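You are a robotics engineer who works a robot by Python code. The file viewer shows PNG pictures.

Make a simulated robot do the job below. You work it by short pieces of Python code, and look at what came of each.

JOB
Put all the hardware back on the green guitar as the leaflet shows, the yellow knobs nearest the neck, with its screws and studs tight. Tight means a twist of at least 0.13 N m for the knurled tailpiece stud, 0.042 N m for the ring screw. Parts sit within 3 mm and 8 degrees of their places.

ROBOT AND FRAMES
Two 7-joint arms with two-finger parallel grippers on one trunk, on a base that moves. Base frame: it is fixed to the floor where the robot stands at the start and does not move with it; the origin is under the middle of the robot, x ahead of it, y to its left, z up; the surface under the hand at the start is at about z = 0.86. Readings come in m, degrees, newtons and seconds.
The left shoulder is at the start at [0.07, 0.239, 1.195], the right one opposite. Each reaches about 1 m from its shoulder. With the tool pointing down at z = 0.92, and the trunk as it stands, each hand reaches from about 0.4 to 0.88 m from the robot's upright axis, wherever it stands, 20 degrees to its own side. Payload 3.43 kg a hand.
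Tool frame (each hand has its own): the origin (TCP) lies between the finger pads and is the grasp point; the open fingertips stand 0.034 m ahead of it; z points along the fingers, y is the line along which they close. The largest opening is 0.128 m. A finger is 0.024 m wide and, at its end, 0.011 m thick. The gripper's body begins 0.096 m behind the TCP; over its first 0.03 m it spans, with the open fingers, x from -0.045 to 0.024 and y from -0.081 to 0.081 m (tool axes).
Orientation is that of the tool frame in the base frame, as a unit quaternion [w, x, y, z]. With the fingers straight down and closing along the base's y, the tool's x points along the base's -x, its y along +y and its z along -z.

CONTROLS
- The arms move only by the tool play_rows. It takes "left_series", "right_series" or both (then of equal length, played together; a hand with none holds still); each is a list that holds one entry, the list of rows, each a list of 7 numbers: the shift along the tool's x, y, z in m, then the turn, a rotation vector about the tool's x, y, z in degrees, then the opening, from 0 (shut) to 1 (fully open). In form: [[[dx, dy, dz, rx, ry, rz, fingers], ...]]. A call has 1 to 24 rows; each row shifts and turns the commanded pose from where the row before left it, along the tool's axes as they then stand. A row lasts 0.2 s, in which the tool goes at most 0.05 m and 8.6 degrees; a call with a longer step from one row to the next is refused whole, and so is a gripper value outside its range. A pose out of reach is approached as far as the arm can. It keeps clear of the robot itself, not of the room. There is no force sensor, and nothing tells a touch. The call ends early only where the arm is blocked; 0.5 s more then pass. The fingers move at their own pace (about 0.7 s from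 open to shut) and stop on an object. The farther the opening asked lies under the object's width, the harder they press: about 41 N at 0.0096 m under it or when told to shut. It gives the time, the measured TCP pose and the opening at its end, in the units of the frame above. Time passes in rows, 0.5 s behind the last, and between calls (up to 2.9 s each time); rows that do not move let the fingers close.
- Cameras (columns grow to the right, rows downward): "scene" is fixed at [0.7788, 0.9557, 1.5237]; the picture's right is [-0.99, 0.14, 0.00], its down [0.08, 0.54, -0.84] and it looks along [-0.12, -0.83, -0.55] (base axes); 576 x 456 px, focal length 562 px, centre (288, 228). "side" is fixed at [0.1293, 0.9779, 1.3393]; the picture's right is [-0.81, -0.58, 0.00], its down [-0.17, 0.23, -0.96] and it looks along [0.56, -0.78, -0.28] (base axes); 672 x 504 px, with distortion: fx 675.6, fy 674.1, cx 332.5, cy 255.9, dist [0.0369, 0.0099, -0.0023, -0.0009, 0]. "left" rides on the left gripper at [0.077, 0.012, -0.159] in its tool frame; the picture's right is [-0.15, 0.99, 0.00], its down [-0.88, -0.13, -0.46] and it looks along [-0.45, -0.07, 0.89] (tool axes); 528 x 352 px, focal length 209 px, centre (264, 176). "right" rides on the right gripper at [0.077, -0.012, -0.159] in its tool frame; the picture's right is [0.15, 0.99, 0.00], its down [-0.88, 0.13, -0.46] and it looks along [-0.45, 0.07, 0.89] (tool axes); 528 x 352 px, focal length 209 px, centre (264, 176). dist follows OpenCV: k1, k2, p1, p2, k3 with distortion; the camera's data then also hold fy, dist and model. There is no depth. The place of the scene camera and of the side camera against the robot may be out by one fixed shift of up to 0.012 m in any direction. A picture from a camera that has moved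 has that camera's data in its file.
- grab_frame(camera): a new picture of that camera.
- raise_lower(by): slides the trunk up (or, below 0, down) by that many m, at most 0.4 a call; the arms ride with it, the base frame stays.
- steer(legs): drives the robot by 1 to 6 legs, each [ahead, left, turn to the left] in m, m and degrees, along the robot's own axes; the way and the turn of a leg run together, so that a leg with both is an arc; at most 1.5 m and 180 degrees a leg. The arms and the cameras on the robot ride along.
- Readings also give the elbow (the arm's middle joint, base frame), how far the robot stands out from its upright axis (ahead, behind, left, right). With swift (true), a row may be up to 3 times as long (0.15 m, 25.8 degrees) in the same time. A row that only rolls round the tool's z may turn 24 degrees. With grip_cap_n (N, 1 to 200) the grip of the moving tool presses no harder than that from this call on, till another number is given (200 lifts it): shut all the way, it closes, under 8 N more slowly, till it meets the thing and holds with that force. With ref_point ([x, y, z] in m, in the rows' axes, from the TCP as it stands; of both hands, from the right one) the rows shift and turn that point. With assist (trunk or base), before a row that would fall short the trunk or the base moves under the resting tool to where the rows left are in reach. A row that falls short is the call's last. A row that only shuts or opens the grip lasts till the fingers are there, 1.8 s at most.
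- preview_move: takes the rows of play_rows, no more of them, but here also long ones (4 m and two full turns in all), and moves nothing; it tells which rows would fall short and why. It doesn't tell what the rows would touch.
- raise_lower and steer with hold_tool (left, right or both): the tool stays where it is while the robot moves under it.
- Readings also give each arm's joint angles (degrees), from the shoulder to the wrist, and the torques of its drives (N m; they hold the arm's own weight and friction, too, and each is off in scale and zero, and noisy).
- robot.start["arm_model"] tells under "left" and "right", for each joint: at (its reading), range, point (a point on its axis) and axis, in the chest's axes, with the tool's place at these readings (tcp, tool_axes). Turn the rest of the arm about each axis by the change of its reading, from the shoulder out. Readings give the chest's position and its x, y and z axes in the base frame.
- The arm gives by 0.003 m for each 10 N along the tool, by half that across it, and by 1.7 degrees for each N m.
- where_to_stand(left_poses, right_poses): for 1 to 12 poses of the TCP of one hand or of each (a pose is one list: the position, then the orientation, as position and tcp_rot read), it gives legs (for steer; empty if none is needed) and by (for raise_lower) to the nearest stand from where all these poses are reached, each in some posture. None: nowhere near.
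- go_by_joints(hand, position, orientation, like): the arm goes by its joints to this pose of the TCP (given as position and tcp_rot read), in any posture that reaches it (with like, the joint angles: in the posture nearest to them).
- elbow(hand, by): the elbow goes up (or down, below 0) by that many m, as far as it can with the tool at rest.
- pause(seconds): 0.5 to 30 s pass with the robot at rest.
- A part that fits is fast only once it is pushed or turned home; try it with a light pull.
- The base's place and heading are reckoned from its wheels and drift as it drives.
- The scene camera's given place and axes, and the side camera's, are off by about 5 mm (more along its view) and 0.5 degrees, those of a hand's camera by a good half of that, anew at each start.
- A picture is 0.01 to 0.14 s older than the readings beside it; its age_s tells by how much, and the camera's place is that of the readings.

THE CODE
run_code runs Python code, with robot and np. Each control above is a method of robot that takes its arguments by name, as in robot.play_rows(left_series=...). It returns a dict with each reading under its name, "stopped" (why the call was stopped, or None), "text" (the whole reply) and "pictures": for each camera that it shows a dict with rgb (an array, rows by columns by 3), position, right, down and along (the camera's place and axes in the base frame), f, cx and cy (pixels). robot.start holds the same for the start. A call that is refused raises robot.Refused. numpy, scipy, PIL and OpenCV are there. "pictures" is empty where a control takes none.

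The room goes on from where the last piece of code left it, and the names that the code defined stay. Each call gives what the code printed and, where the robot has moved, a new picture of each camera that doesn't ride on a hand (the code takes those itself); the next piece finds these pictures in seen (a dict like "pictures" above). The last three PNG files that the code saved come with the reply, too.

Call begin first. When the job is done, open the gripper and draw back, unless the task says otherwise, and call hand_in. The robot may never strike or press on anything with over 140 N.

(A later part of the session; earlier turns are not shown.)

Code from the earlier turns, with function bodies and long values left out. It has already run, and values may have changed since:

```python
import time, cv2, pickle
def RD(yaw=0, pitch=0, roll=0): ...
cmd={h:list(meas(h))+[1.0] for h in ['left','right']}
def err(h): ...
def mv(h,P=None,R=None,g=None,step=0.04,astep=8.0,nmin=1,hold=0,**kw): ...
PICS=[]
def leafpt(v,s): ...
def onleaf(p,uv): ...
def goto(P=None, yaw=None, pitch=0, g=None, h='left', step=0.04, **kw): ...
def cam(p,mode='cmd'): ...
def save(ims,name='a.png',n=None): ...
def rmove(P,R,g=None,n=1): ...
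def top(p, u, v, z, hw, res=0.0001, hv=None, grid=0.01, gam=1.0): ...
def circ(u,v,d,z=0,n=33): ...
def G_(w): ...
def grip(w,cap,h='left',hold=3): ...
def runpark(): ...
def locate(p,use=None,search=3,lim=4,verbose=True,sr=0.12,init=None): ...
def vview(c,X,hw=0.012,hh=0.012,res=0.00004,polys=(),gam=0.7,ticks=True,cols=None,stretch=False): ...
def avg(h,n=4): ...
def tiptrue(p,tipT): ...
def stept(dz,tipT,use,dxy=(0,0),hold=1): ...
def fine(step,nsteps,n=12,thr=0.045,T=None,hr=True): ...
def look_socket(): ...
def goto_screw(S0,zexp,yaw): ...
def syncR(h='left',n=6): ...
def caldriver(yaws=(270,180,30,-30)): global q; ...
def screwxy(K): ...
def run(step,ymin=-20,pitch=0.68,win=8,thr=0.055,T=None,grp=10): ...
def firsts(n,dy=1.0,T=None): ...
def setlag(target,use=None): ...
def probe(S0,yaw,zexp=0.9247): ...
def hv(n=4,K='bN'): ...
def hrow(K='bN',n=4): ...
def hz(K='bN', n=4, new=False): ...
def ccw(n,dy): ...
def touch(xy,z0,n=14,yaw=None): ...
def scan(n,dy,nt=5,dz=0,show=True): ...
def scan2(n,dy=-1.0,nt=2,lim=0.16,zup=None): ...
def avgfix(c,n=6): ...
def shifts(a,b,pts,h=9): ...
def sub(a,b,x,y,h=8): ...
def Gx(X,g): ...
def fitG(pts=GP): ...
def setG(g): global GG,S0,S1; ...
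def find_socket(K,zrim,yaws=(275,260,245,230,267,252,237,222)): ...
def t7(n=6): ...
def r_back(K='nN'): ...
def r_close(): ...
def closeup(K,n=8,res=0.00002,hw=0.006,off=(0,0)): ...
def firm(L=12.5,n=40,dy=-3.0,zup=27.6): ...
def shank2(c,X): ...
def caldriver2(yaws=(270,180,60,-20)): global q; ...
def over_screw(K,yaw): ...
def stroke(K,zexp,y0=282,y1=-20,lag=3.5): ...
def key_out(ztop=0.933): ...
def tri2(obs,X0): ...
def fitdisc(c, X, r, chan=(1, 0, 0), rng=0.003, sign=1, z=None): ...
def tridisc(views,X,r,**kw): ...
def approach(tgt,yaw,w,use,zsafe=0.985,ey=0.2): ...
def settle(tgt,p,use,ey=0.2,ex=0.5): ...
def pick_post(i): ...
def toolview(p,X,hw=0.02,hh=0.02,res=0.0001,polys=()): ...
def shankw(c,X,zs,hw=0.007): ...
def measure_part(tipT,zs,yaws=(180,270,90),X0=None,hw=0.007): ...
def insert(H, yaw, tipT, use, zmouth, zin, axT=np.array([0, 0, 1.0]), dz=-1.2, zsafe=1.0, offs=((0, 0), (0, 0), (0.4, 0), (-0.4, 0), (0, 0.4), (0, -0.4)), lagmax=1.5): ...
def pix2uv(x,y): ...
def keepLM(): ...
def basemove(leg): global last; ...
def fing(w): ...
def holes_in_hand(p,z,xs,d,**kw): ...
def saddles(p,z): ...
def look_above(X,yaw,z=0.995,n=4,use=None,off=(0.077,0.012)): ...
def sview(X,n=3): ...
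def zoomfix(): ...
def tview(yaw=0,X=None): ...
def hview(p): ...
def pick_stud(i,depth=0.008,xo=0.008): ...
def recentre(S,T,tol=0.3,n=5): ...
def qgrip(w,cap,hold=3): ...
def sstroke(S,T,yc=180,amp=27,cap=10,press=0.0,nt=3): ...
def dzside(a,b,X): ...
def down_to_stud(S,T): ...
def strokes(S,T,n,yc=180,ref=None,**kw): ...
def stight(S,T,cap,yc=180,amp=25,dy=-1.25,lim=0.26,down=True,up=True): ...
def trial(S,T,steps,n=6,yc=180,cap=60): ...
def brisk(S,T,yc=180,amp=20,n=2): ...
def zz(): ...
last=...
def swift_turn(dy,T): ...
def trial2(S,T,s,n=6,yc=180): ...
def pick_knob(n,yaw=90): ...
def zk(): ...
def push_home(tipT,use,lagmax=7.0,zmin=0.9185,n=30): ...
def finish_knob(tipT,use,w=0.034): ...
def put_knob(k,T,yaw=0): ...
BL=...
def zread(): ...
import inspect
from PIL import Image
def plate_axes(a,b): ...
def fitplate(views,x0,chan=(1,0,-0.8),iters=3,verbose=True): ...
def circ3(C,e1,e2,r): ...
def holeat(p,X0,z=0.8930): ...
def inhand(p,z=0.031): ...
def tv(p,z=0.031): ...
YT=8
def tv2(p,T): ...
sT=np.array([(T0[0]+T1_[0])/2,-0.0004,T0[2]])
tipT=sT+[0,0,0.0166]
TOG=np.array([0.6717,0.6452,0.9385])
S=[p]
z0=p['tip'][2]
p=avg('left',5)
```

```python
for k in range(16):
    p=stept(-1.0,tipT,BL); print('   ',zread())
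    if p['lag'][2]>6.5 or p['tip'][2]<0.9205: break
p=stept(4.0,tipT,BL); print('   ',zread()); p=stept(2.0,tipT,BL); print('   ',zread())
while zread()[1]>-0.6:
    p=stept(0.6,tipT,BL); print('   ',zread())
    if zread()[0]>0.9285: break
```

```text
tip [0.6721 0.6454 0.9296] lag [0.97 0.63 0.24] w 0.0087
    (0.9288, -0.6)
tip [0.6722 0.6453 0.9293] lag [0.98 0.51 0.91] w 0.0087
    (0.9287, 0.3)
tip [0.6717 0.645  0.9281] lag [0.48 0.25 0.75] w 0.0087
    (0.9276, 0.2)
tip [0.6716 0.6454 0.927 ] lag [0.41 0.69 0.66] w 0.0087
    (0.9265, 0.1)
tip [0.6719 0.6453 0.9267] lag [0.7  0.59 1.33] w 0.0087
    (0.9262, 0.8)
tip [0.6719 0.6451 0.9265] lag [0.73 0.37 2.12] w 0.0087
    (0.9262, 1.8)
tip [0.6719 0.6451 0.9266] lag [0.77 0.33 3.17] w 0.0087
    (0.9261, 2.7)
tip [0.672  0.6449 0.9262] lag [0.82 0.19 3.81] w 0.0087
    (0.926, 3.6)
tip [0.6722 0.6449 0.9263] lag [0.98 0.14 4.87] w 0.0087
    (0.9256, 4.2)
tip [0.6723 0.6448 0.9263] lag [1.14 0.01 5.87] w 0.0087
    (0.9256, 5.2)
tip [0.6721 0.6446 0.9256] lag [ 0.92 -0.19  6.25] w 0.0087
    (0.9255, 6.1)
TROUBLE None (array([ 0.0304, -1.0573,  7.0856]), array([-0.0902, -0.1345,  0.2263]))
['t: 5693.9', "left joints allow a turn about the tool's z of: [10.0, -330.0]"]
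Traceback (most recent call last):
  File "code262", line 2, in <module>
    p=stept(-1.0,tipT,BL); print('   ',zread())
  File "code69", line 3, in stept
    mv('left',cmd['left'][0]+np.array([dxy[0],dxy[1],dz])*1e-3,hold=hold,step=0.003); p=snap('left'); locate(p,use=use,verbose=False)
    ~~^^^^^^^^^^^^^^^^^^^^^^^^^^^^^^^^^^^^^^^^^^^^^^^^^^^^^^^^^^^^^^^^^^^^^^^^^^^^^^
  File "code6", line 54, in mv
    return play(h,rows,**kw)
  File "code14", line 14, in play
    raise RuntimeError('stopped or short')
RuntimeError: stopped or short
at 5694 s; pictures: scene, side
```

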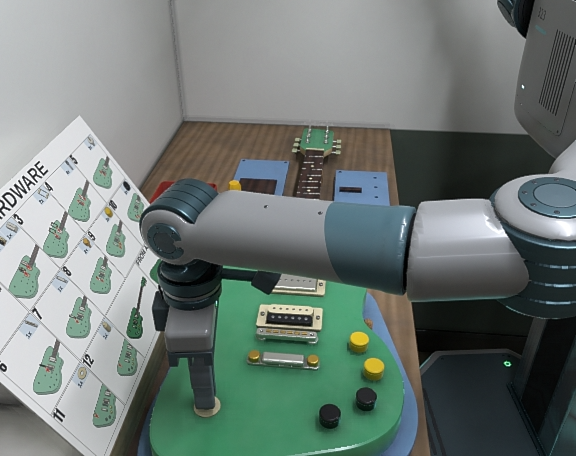

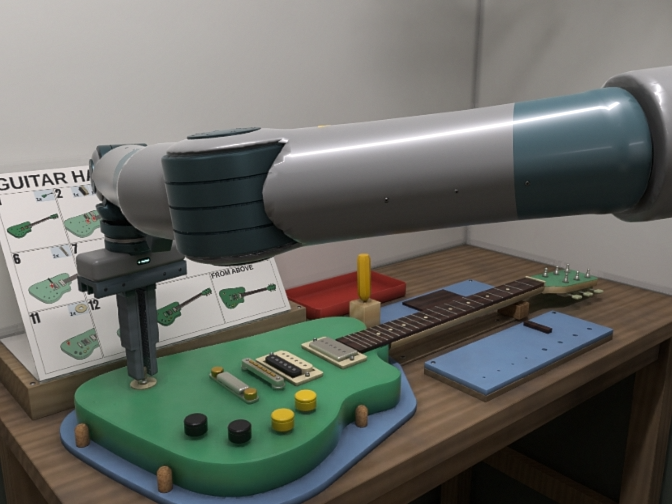

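```python
print(zread())
p=stept(4.5,tipT,BL); print('   ',zread()); p=stept(2.5,tipT,BL); print('   ',zread())
for k in range(6):
    if zread()[1]<-1.1 or zread()[0]>0.9282: break
    p=stept(0.5,tipT,BL); print('   ',zread())
robot.pause(seconds=1.0); mv('left',hold=1); print(zread())
```

```text
(0.9255, 7.1)
tip [0.6721 0.645  0.9261] lag [0.96 0.24 3.2 ] w 0.0087
    (0.9256, 2.7)
tip [0.6716 0.6447 0.9265] lag [0.42 0.   1.15] w 0.0087
    (0.9258, 0.4)
tip [0.6717 0.6452 0.9267] lag [0.48 0.42 0.83] w 0.0087
    (0.926, 0.1)
tip [0.6718 0.6453 0.9268] lag [0.66 0.58 0.4 ] w 0.0087
    (0.926, -0.4)
tip [0.6719 0.6453 0.9272] lag [0.75 0.54 0.28] w 0.0087
    (0.9262, -0.7)
tip [0.6722 0.6452 0.9276] lag [1.   0.42 0.26] w 0.0087
    (0.9274, -0.0)
tip [0.6721 0.6452 0.9278] lag [ 0.88  0.5  -0.07] w 0.0087
    (0.9278, -0.1)
tip [0.6716 0.6449 0.9285] lag [0.38 0.15 0.08] w 0.0087
    (0.9276, -0.8)
(0.9278, -0.6)
at 5700 s; pictures: scene, side
```

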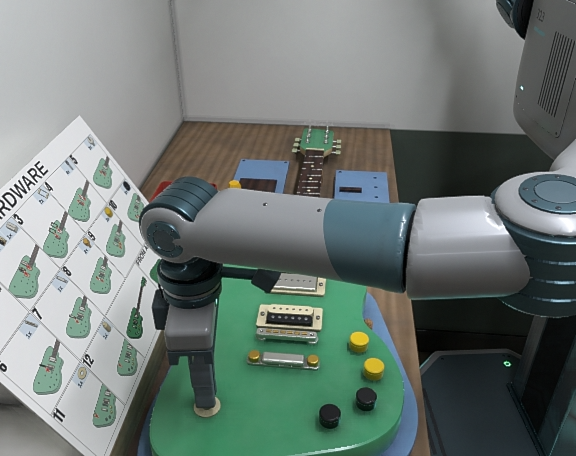

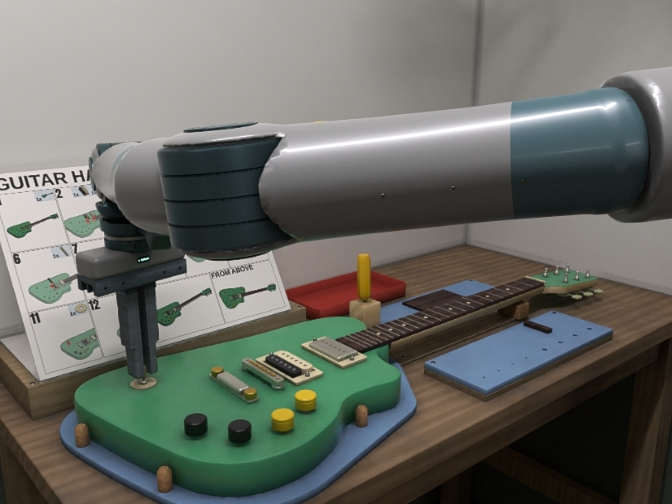

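```python
for k in range(3):
    p=stept(0.5,tipT,BL); print('   ',zread(),err('left')[0].round(1), last['left_joint torques'])
    if zread()[1]<-1.7: break
```

```text
tip [0.6715 0.6449 0.9286] lag [ 0.3   0.21 -0.26] w 0.0087
    (0.9277, -1.2) [ 0.6  0.2 -1.2] [26.18, 3.61, 10.09, 0.13, -0.09, 0.58, -0.08]
tip [0.6716 0.6451 0.9301] lag [0.4  0.33 0.67] w 0.0087
    (0.9301, 0.7) [0.4 0.6 0.7] [26.41, 2.04, 10.44, -0.1, -0.07, 0.51, -0.03]
tip [0.6718 0.6451 0.9307] lag [0.61 0.33 0.81] w 0.0087
    (0.9302, 0.3) [0.5 0.5 0.3] [26.8, 2.6, 10.03, -0.25, -0.17, 0.46, -0.02]
at 5701 s; pictures: scene, side
```

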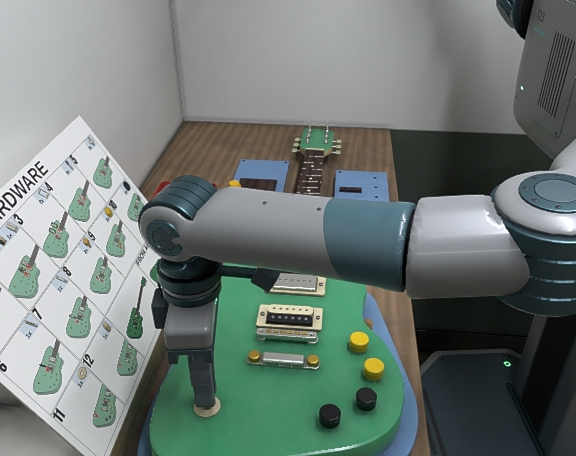

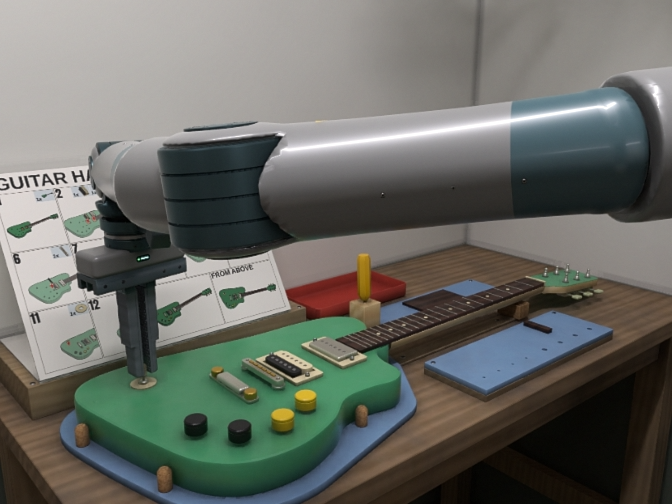

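```python
def trace(dz,n,stop=None):
    out=[]
    for k in range(n):
        mv('left',cmd['left'][0]+[0,0,dz*1e-3],hold=1,step=0.003); z,e=zread(); out.append((round((z-0.9)*1000,1),e))
        if stop and stop(z,e): break
    print(out); return out
up=trace(0.5,10); dn=trace(-0.5,26,lambda z,e:e>3.0)
```

```text
[(30.7, 0.3), (31.1, 0.2), (31.2, -0.2), (32.2, 0.3), (32.6, 0.2), (33.5, 0.6), (34.6, 1.2), (35.0, 1.1), (35.0, 0.6), (35.3, 0.4)]
[(35.5, 1.1), (34.9, 1.0), (33.9, 0.5), (33.5, 0.6), (32.9, 0.5), (32.5, 0.6), (32.1, 0.7), (30.5, -0.4), (32.3, 1.9), (29.4, -0.5), (29.1, -0.3), (30.0, 1.1), (29.5, 1.1), (28.7, 0.8), (28.3, 0.9), (27.0, 0.1), (26.8, 0.4), (27.0, 1.1), (26.8, 1.4), (26.6, 1.7), (26.6, 2.2), (26.5, 2.6), (25.4, 2.0), (25.4, 2.5), (25.4, 3.0), (25.4, 3.5)]
at 5721 s; pictures: scene, side
```

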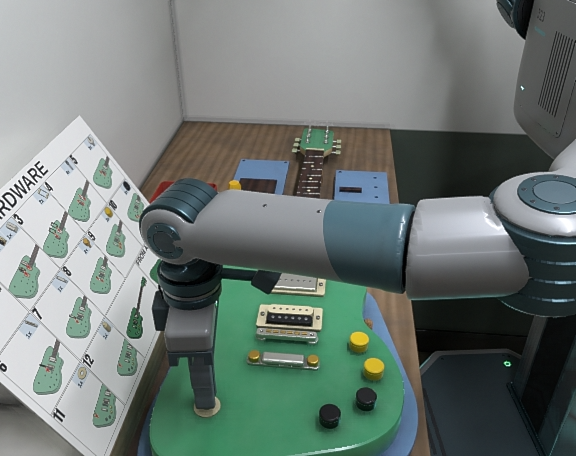

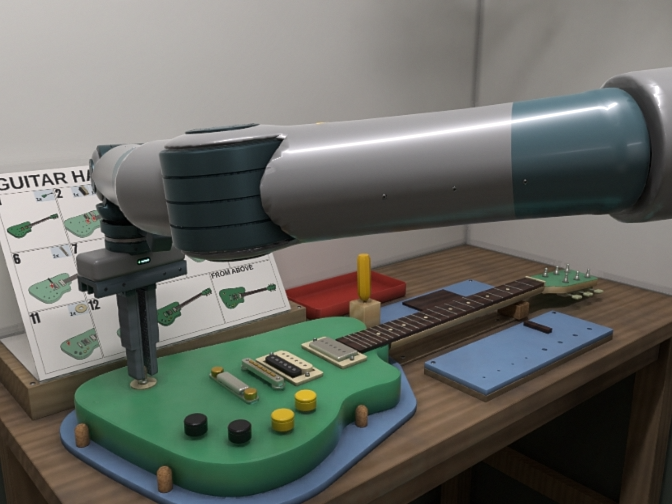

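```python
trace(-1.0,2); trace(1.5,3); p=avg('left',4); locate(p,use=BL); print(tiptrue(p,tipT),zread())
grip(0.018,30); mv('left',cmd['left'][0]+[0,0,0.01],step=0.004); mv('left',cmd['left'][0]+[0,0,0.02],RD(YT),step=0.008); mv('left',cmd['left'][0]+[0,0,0.02],g=G_(0.04),hold=2)
p=avg('left',5); locate(p,use=BL)
save([vview(cam(p),TOG,0.02,0.02,0.00008,polys=[[TOG+[0,0,0.005],TOG-[0,0,0.017]]])[0]]+[np.uint8(cv2.resize(avgfix('side',5)[345:400,115:170],(500,500),interpolation=cv2.INTER_CUBIC).clip(0,255)),np.uint8(cv2.resize(avgfix('scene',5)[370:425,180:235],(500,500),interpolation=cv2.INTER_CUBIC).clip(0,255))])
```

```text
[(25.3, 4.4), (25.4, 5.5)]
[(25.4, 4.0), (25.5, 2.6), (25.6, 1.2)]
dev [ 1.14 -0.28  2.57  0.14  0.16  0.32] n 12 0 res 0.14  []
[0.6722 0.6446 0.927 ] (0.9256, 1.2)
width 0.0174
dev [ 0.95 -0.14  0.52  0.06  0.14  0.27] n 14 0 res 0.13  ['zk5']
at 5728 s; pictures: scene, side, a.png
```

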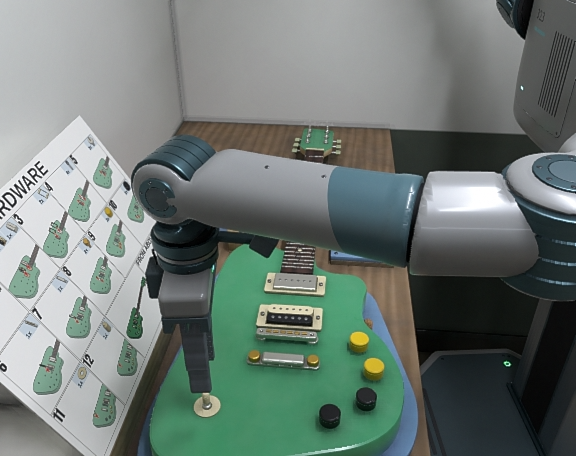

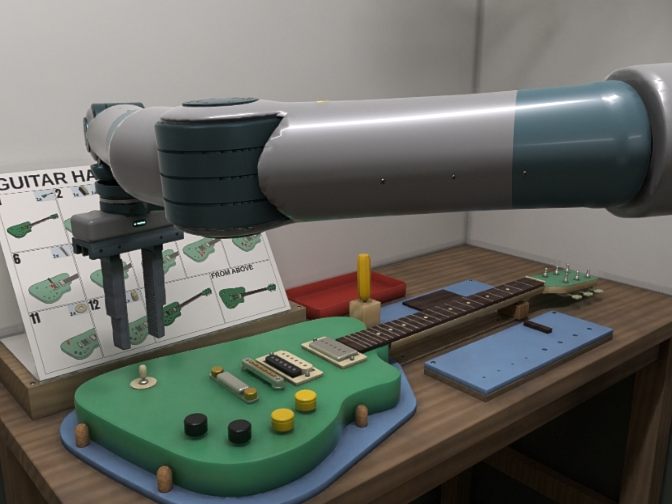

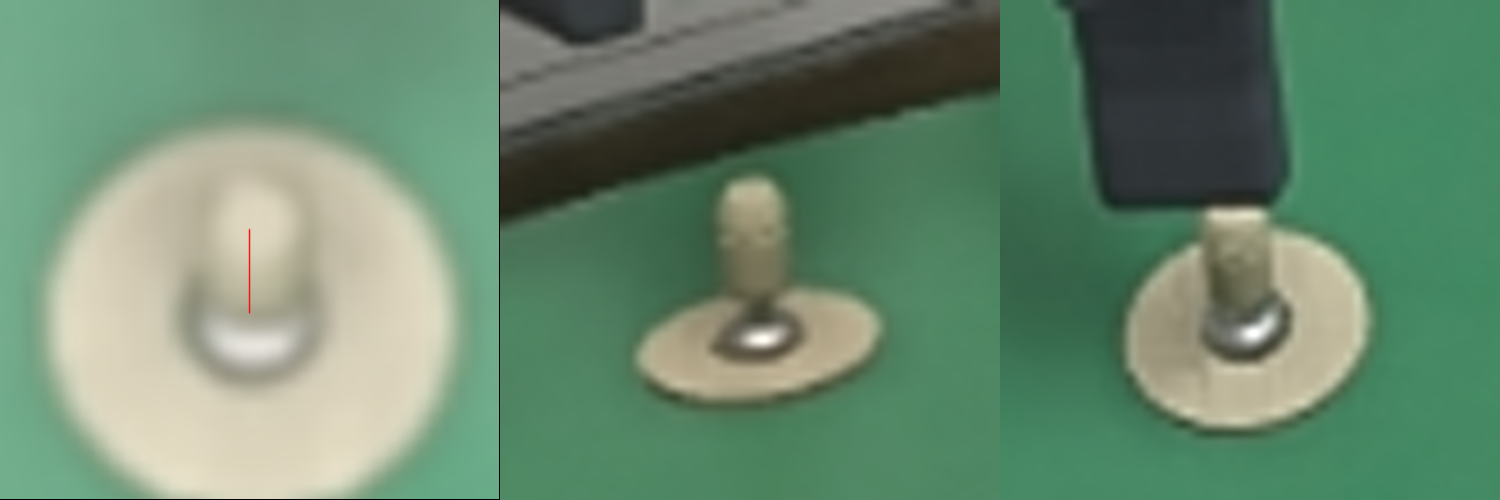

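```python
FV=[]
c=cmd['left'][0]; goto([c[0],c[1],1.01],step=0.02)
p=look_above(TOG,10,z=1.0,n=6,off=(-0.04,0.11)); FV.append(p)
for X,yaw,z in (((0.56,0.55),0,1.07),((0.58,0.42),0,1.01),((0.58,0.53),0,1.0),((0.50,0.59),0,1.01)):
    p=look_above(np.array(X),yaw,z=z,n=6,off=(0.04,0.012)); FV.append(p)
ov=top(FV[1],0.575,0.53,0.925,0.16,0.0004,hv=0.19)
Image.fromarray(ov).save('b.png')
a=top(FV[2],0.58,0.425,0.926,0.06,0.00015,hv=0.085); b=top(FV[3],0.58,0.535,0.93,0.06,0.00015,hv=0.085); d=top(FV[4],0.495,0.59,0.936,0.06,0.00015,hv=0.085)
Image.fromarray(np.hstack([a,b,d])).save('c.png')
save([vview(cam(FV[0]),TOG,0.02,0.02,0.00008,polys=[[TOG+[0,0,0.005],TOG-[0,0,0.017]],circ(TOG[0],TOG[1],0.0066,0.9434)])[0]])
```

```text
dev [-0.31 -0.4   0.78  0.03  0.15  0.39] n 18 0 res 0.13  ['ck0', 'ck5']
dev [ 0.38  0.74 -0.18  0.02  0.27  0.05] n 18 0 res 0.12  ['ck4', 'ck5']
dev [-0.12 -0.11 -0.23  0.06  0.27  0.14] n 21 0 res 0.11  ['ck5']
dev [ 0.77  0.33 -0.65 -0.01  0.28  0.1 ] n 20 0 res 0.14  []
dev [ 1.1  -0.54  0.39  0.06  0.23  0.05] n 16 0 res 0.08  []
at 5737 s; pictures: scene, side, b.png, a.png
```

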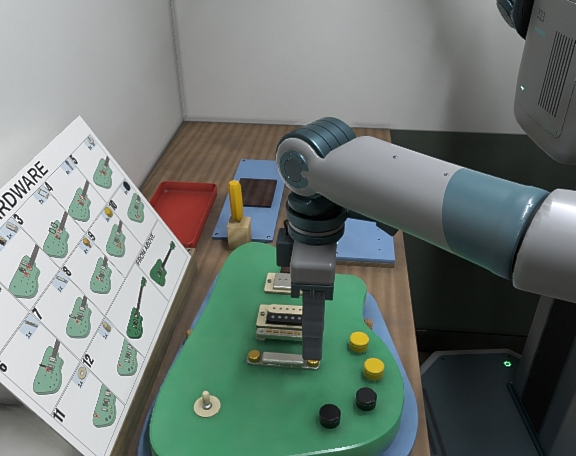

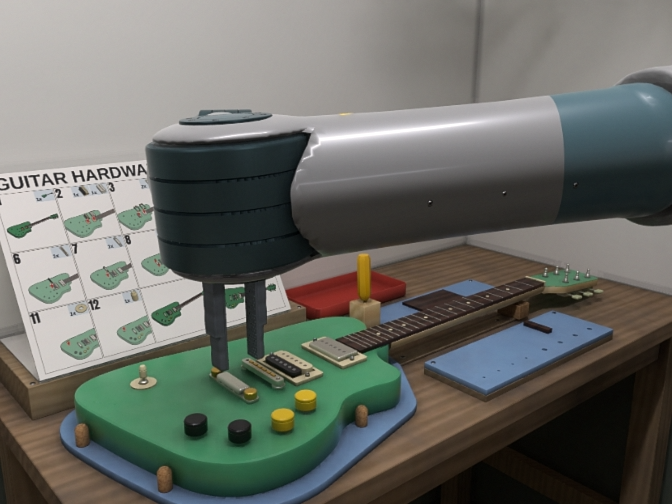

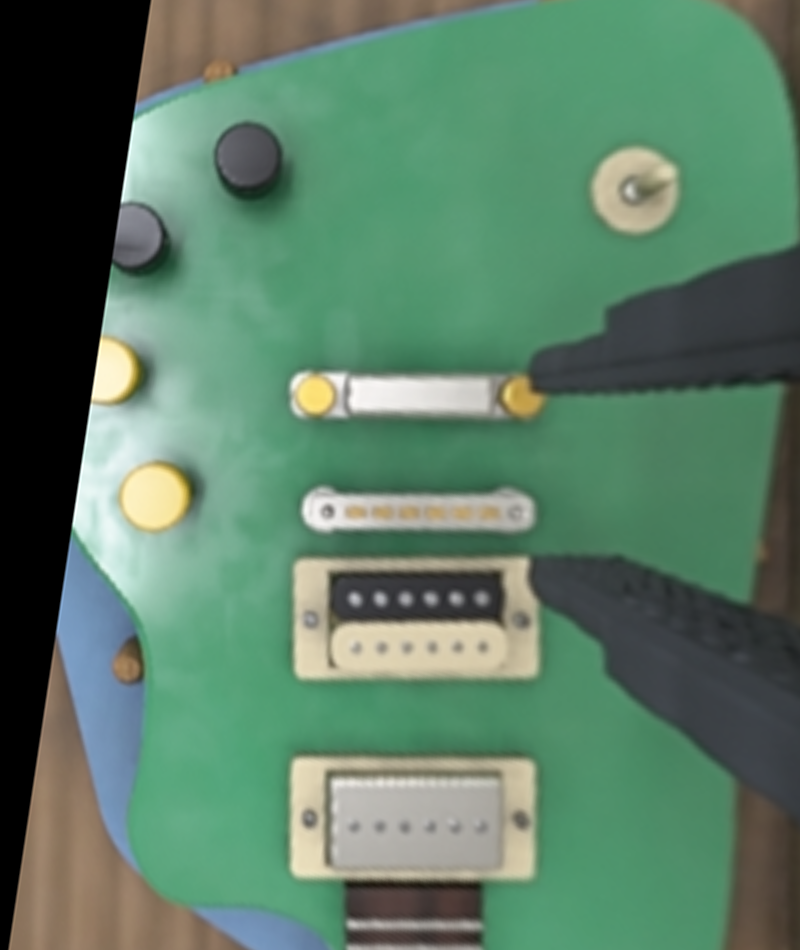

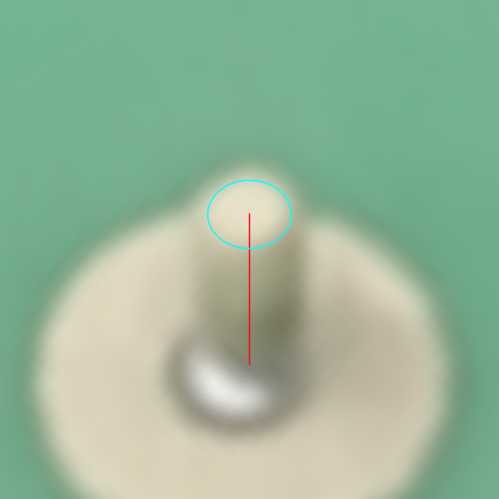

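```python
import os,glob
print(sorted(glob.glob('*')))
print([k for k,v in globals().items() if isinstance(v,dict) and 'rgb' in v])
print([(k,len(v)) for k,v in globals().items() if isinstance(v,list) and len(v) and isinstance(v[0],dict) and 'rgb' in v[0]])
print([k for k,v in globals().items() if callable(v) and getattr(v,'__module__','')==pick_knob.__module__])
Image.fromarray(np.hstack([a,b,d])).save('c.png')
```

```text
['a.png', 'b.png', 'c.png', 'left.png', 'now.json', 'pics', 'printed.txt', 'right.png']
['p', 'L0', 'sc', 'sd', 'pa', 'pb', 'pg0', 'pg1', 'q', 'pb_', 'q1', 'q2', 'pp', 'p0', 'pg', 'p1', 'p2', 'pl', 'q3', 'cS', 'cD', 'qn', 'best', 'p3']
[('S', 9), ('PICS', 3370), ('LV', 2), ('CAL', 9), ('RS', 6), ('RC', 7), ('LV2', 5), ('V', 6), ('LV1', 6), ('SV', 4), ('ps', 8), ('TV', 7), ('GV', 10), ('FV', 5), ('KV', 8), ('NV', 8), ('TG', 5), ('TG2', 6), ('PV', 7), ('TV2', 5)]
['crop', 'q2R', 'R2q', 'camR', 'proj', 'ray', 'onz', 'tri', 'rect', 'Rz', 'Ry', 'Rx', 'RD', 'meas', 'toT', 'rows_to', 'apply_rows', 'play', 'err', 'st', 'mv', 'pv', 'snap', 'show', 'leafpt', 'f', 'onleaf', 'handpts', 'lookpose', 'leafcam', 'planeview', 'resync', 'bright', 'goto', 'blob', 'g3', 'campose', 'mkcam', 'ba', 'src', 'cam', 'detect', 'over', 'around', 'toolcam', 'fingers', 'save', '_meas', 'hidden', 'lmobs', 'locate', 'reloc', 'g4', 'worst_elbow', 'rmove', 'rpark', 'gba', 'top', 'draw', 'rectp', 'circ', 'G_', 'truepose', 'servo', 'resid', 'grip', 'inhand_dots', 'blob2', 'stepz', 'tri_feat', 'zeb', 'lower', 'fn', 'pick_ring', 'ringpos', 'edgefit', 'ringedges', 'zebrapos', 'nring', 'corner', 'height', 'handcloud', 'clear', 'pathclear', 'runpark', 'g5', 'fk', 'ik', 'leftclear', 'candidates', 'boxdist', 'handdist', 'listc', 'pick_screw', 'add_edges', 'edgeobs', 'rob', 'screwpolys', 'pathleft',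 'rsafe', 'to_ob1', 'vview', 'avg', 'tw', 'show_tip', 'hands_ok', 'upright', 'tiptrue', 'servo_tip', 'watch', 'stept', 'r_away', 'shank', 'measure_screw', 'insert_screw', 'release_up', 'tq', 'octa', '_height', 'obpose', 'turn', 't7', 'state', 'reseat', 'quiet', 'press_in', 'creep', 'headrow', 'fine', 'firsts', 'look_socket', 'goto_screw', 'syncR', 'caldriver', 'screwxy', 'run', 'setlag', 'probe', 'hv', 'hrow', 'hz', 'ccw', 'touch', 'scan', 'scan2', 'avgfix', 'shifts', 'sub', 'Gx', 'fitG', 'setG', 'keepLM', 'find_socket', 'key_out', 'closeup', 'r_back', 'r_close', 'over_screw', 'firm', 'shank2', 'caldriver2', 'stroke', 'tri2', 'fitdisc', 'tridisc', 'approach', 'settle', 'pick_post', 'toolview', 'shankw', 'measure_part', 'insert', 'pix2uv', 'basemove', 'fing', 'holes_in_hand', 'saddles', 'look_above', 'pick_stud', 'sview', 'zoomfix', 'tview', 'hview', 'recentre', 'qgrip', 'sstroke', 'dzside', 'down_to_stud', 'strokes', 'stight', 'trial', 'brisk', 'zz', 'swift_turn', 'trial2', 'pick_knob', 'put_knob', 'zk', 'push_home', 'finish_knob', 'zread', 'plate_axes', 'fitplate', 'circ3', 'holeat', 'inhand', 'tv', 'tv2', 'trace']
at 5737 s; pictures: none, as the robot has not moved
```

```python
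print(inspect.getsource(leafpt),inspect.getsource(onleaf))
ids=[i for i,p in enumerate(PICS[:60]) if p.get('cam') in('left','right')]
th=[cv2.resize(np.uint8(PICS[i]['rgb']),(264,176)) for i in ids[:42]]
for i,t in zip(ids,th): cv2.putText(t,str(i),(3,16),cv2.FONT_HERSHEY_SIMPLEX,0.6,(255,0,0),2)
while len(th)%7: th.append(th[0]*0)
Image.fromarray(np.vstack([np.hstack(th[i:i+7]) for i in range(0,len(th),7)])).save('b.png')
Image.fromarray(np.hstack([a,b,d])[:,:2400]).resize((1800,850)).save('d.png')
```

```text
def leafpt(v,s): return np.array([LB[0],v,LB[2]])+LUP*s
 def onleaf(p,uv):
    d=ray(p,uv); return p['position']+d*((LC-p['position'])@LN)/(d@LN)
at 5737 s; pictures: b.png, d.png
```

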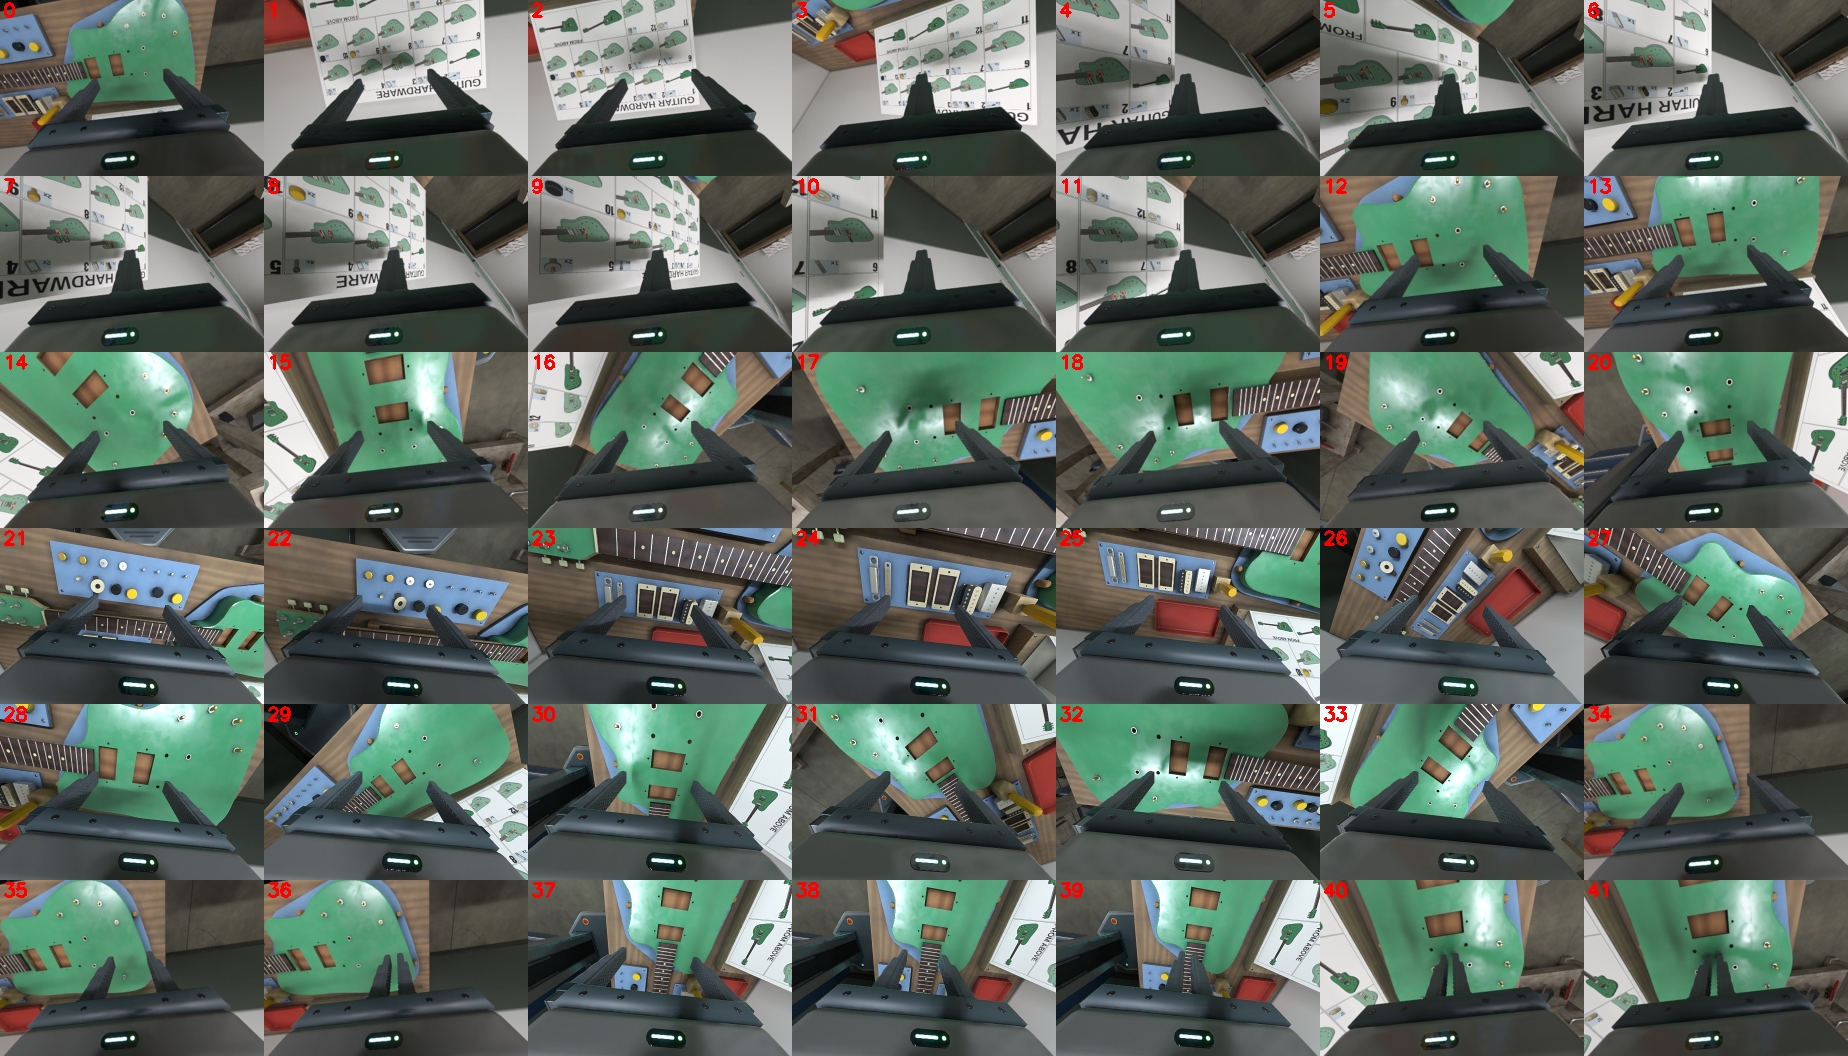

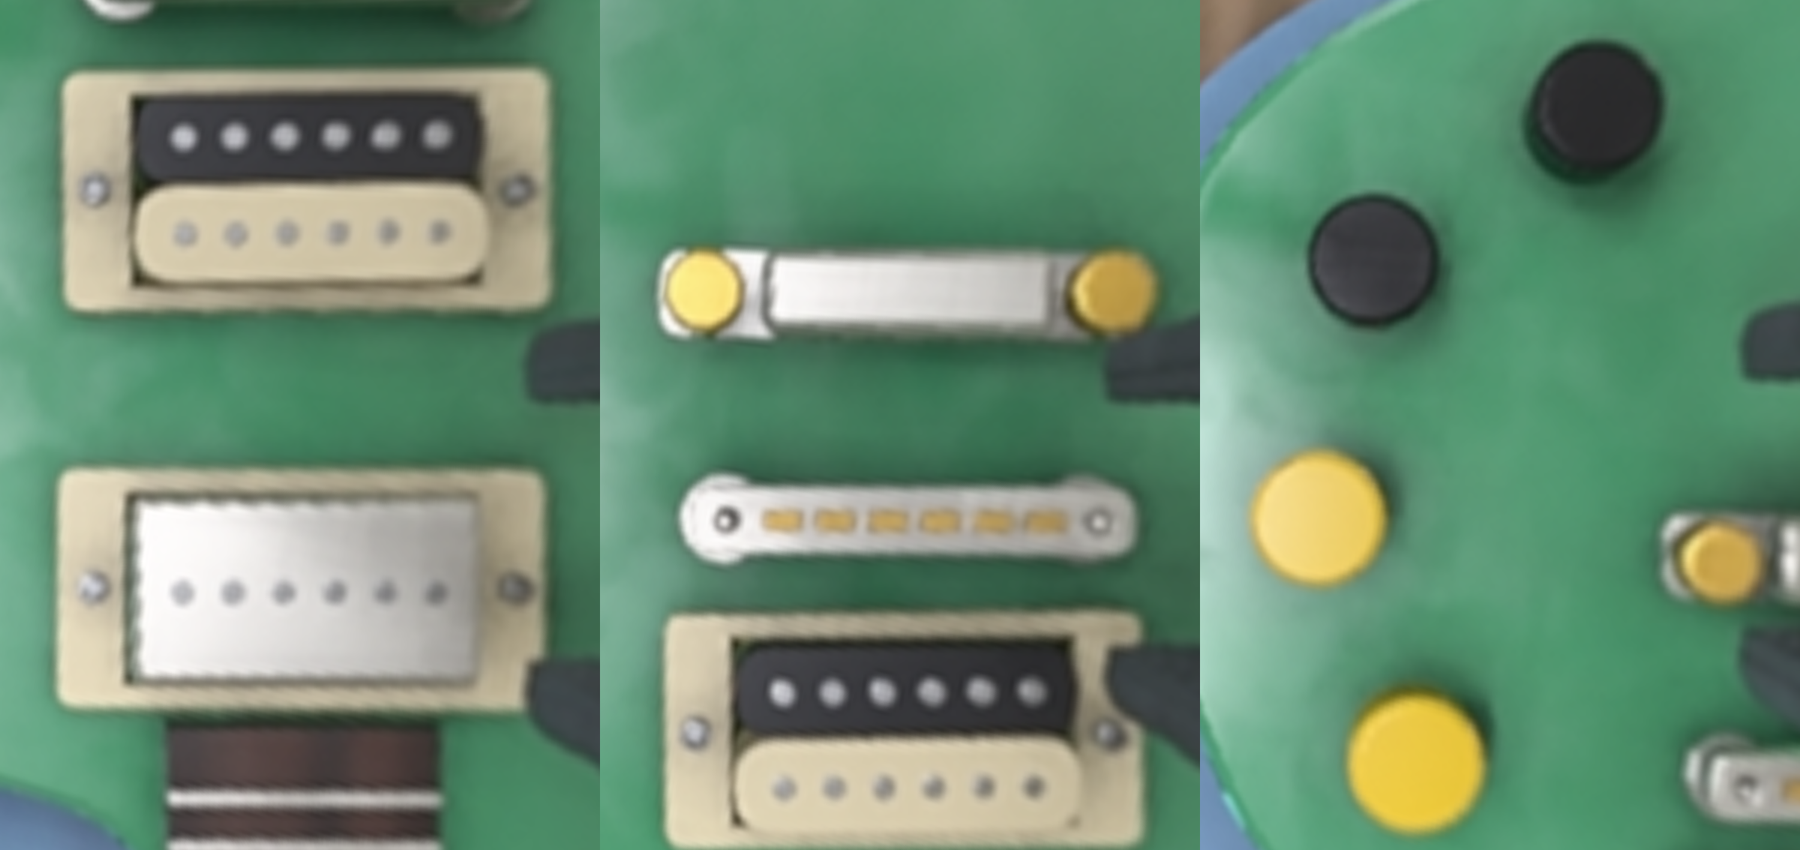

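```python
def cr(i,x,y,w=70,h=50,k=6):
    im=PICS[i]['rgb'][max(y-h,0):y+h,max(x-w,0):x+w].astype(np.float32); im=im*255/np.percentile(im,99)
    return cv2.resize(np.uint8(im.clip(0,255))[::-1,::-1],(600,430),interpolation=cv2.INTER_CUBIC)
ims=[cr(9,110,105,50,36),cr(5,85,150,50,36),cr(11,115,110,50,36),cr(6,95,110,50,36),cr(8,115,115,50,36),cr(30,455,205,50,36)]
Image.fromarray(np.vstack([np.hstack(ims[:3]),np.hstack(ims[3:])])).save('b.png')
```

```text
at 5737 s; pictures: b.png
```

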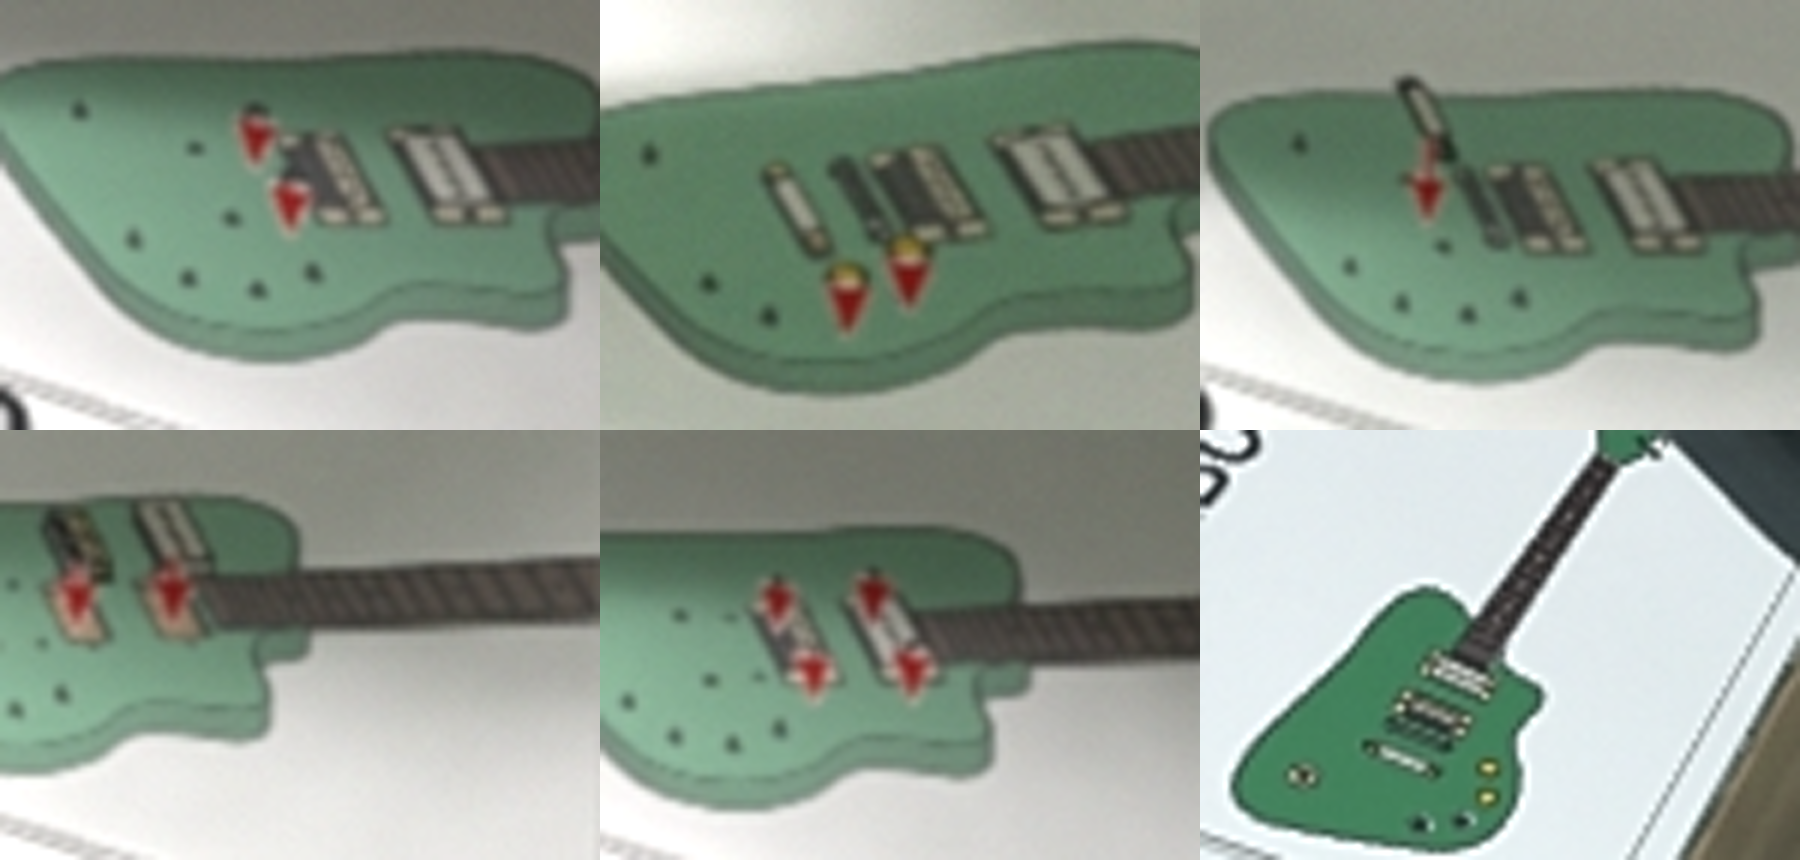

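```python
c=cmd['left'][0]; goto([c[0],c[1],1.10],step=0.02); goto([0.42,0.40,1.16],0,g=1.0,step=0.03); grip(0.128,200)
runpark(); rmove([0.60,0.0,1.18],RD(0,0)); mv('right',g=1.0,hold=4)
r=robot.pause(seconds=3); print(r['left_gripper_width'],r['right_gripper_width'],r['left_position'],r['right_position'])
A=avgfix('side',6); B=avgfix('scene',6)
Image.fromarray(np.uint8(cv2.resize(A[240:504,50:450],None,fx=4,fy=4,interpolation=cv2.INTER_CUBIC).clip(0,255))).save('b.png')
s0=robot.start['pictures']['scene']['rgb']; Image.fromarray(np.hstack([s0,np.uint8(B)])).resize((1728,684)).save('d.png')
```

```text
width 0.1279
0.1279 0.128 [0.5067, 0.2857, 1.1577] [0.583, -0.152, 1.1735]
at 5752 s; pictures: scene, side, b.png, d.png
```

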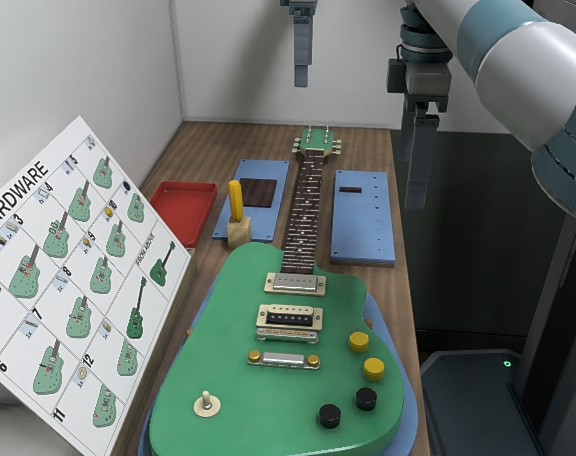

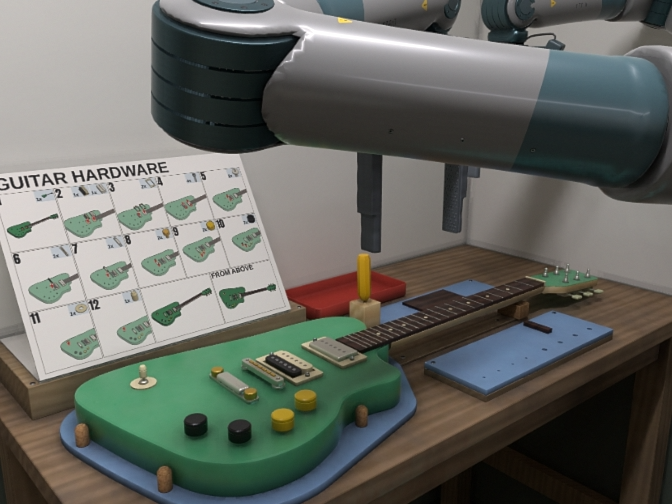

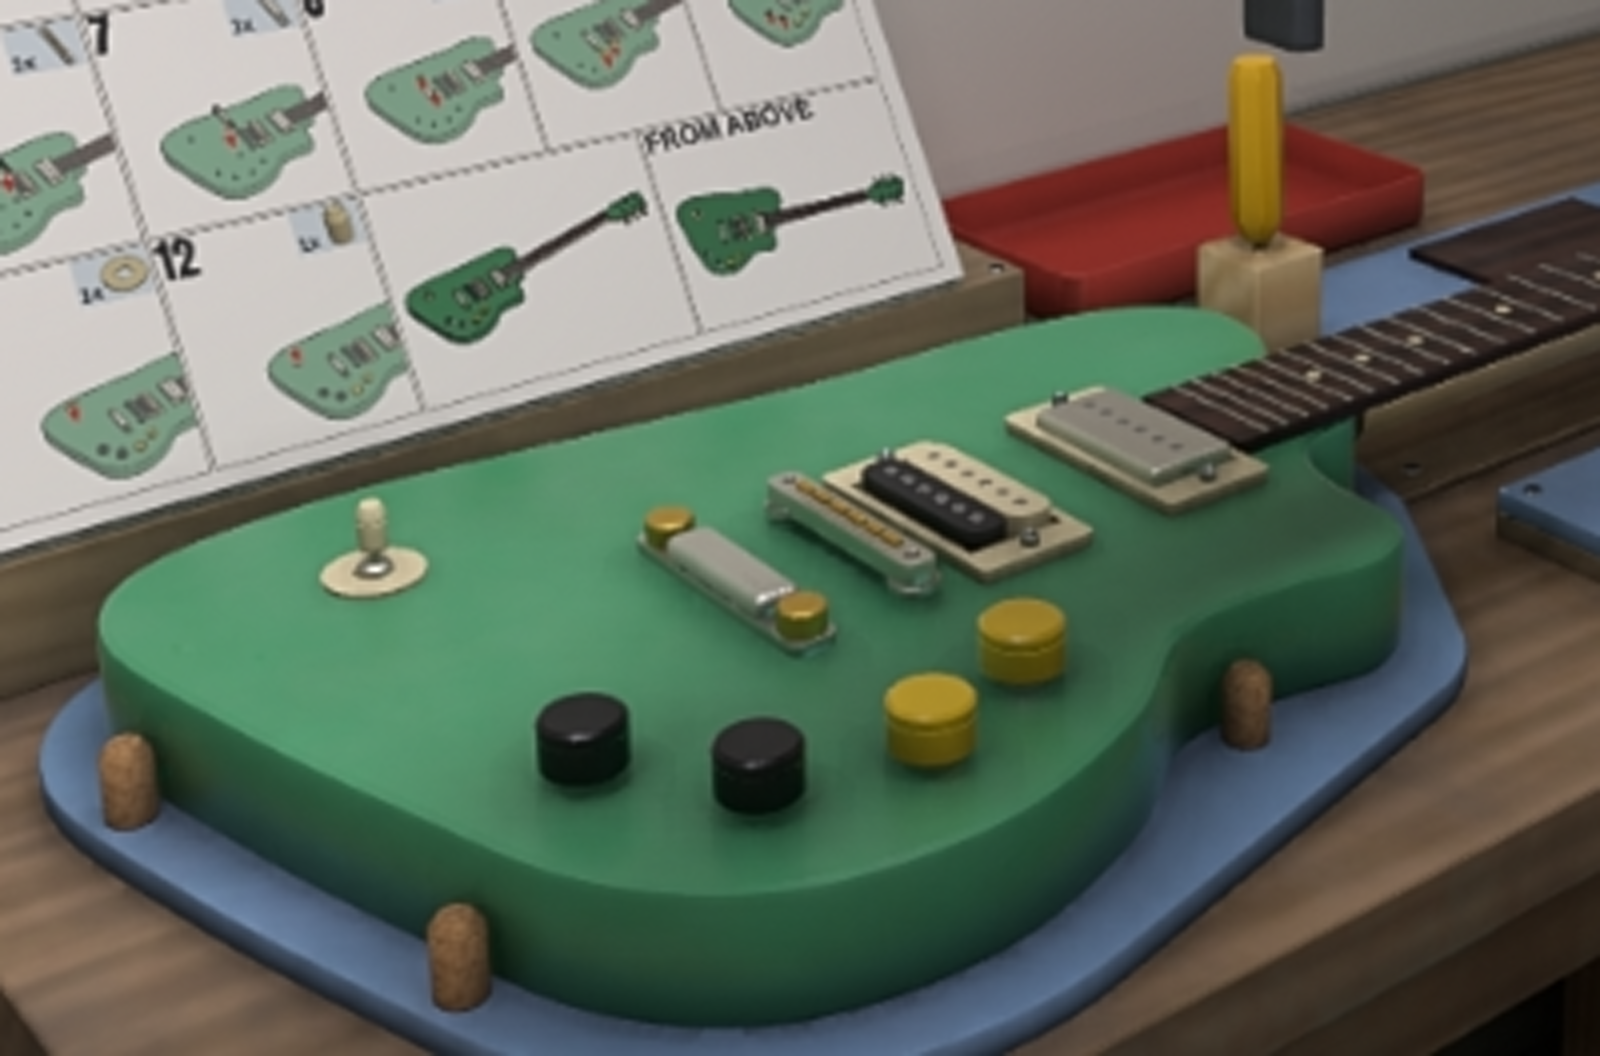

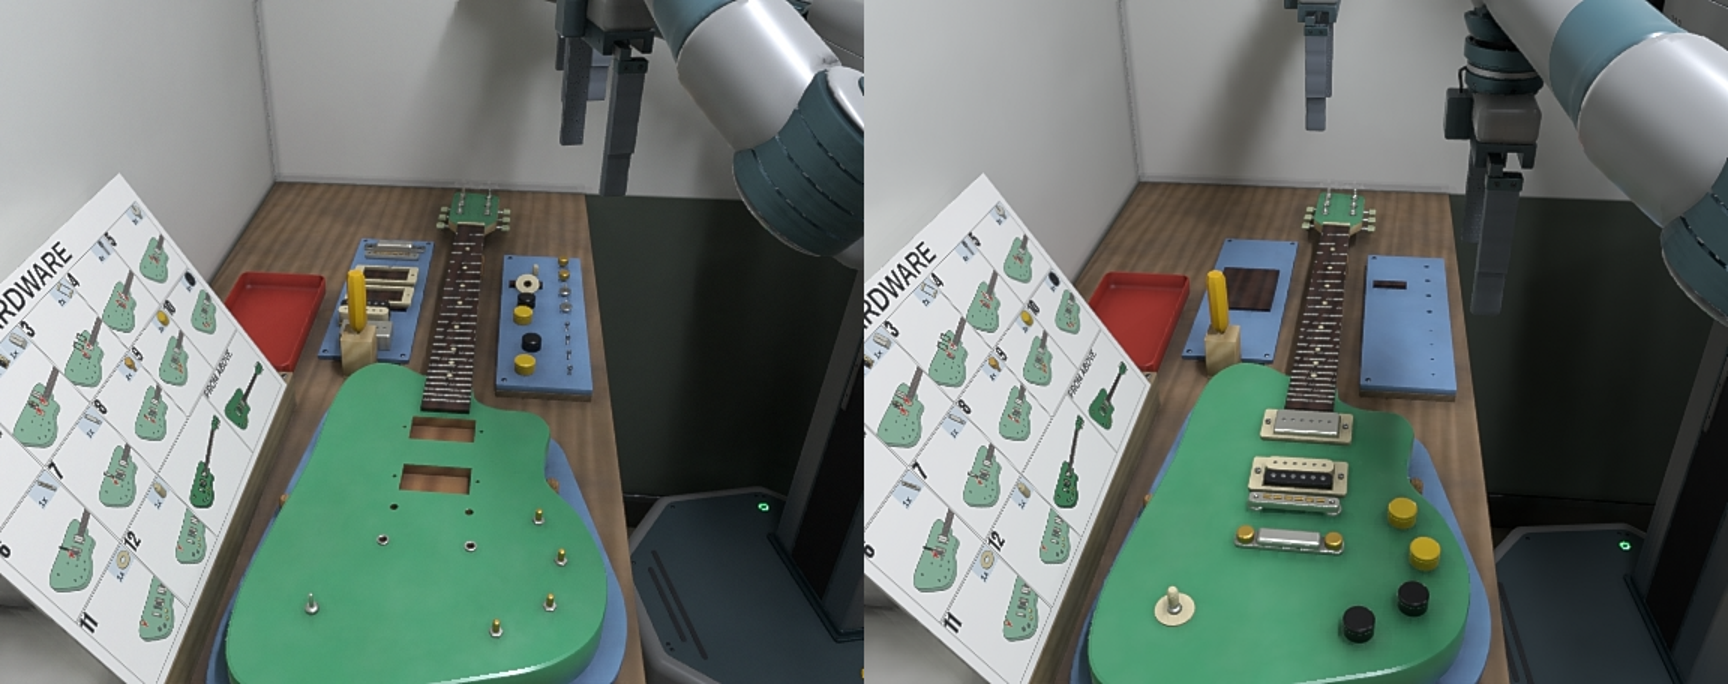

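Request:
hand_in()

```text
Handed in.
```

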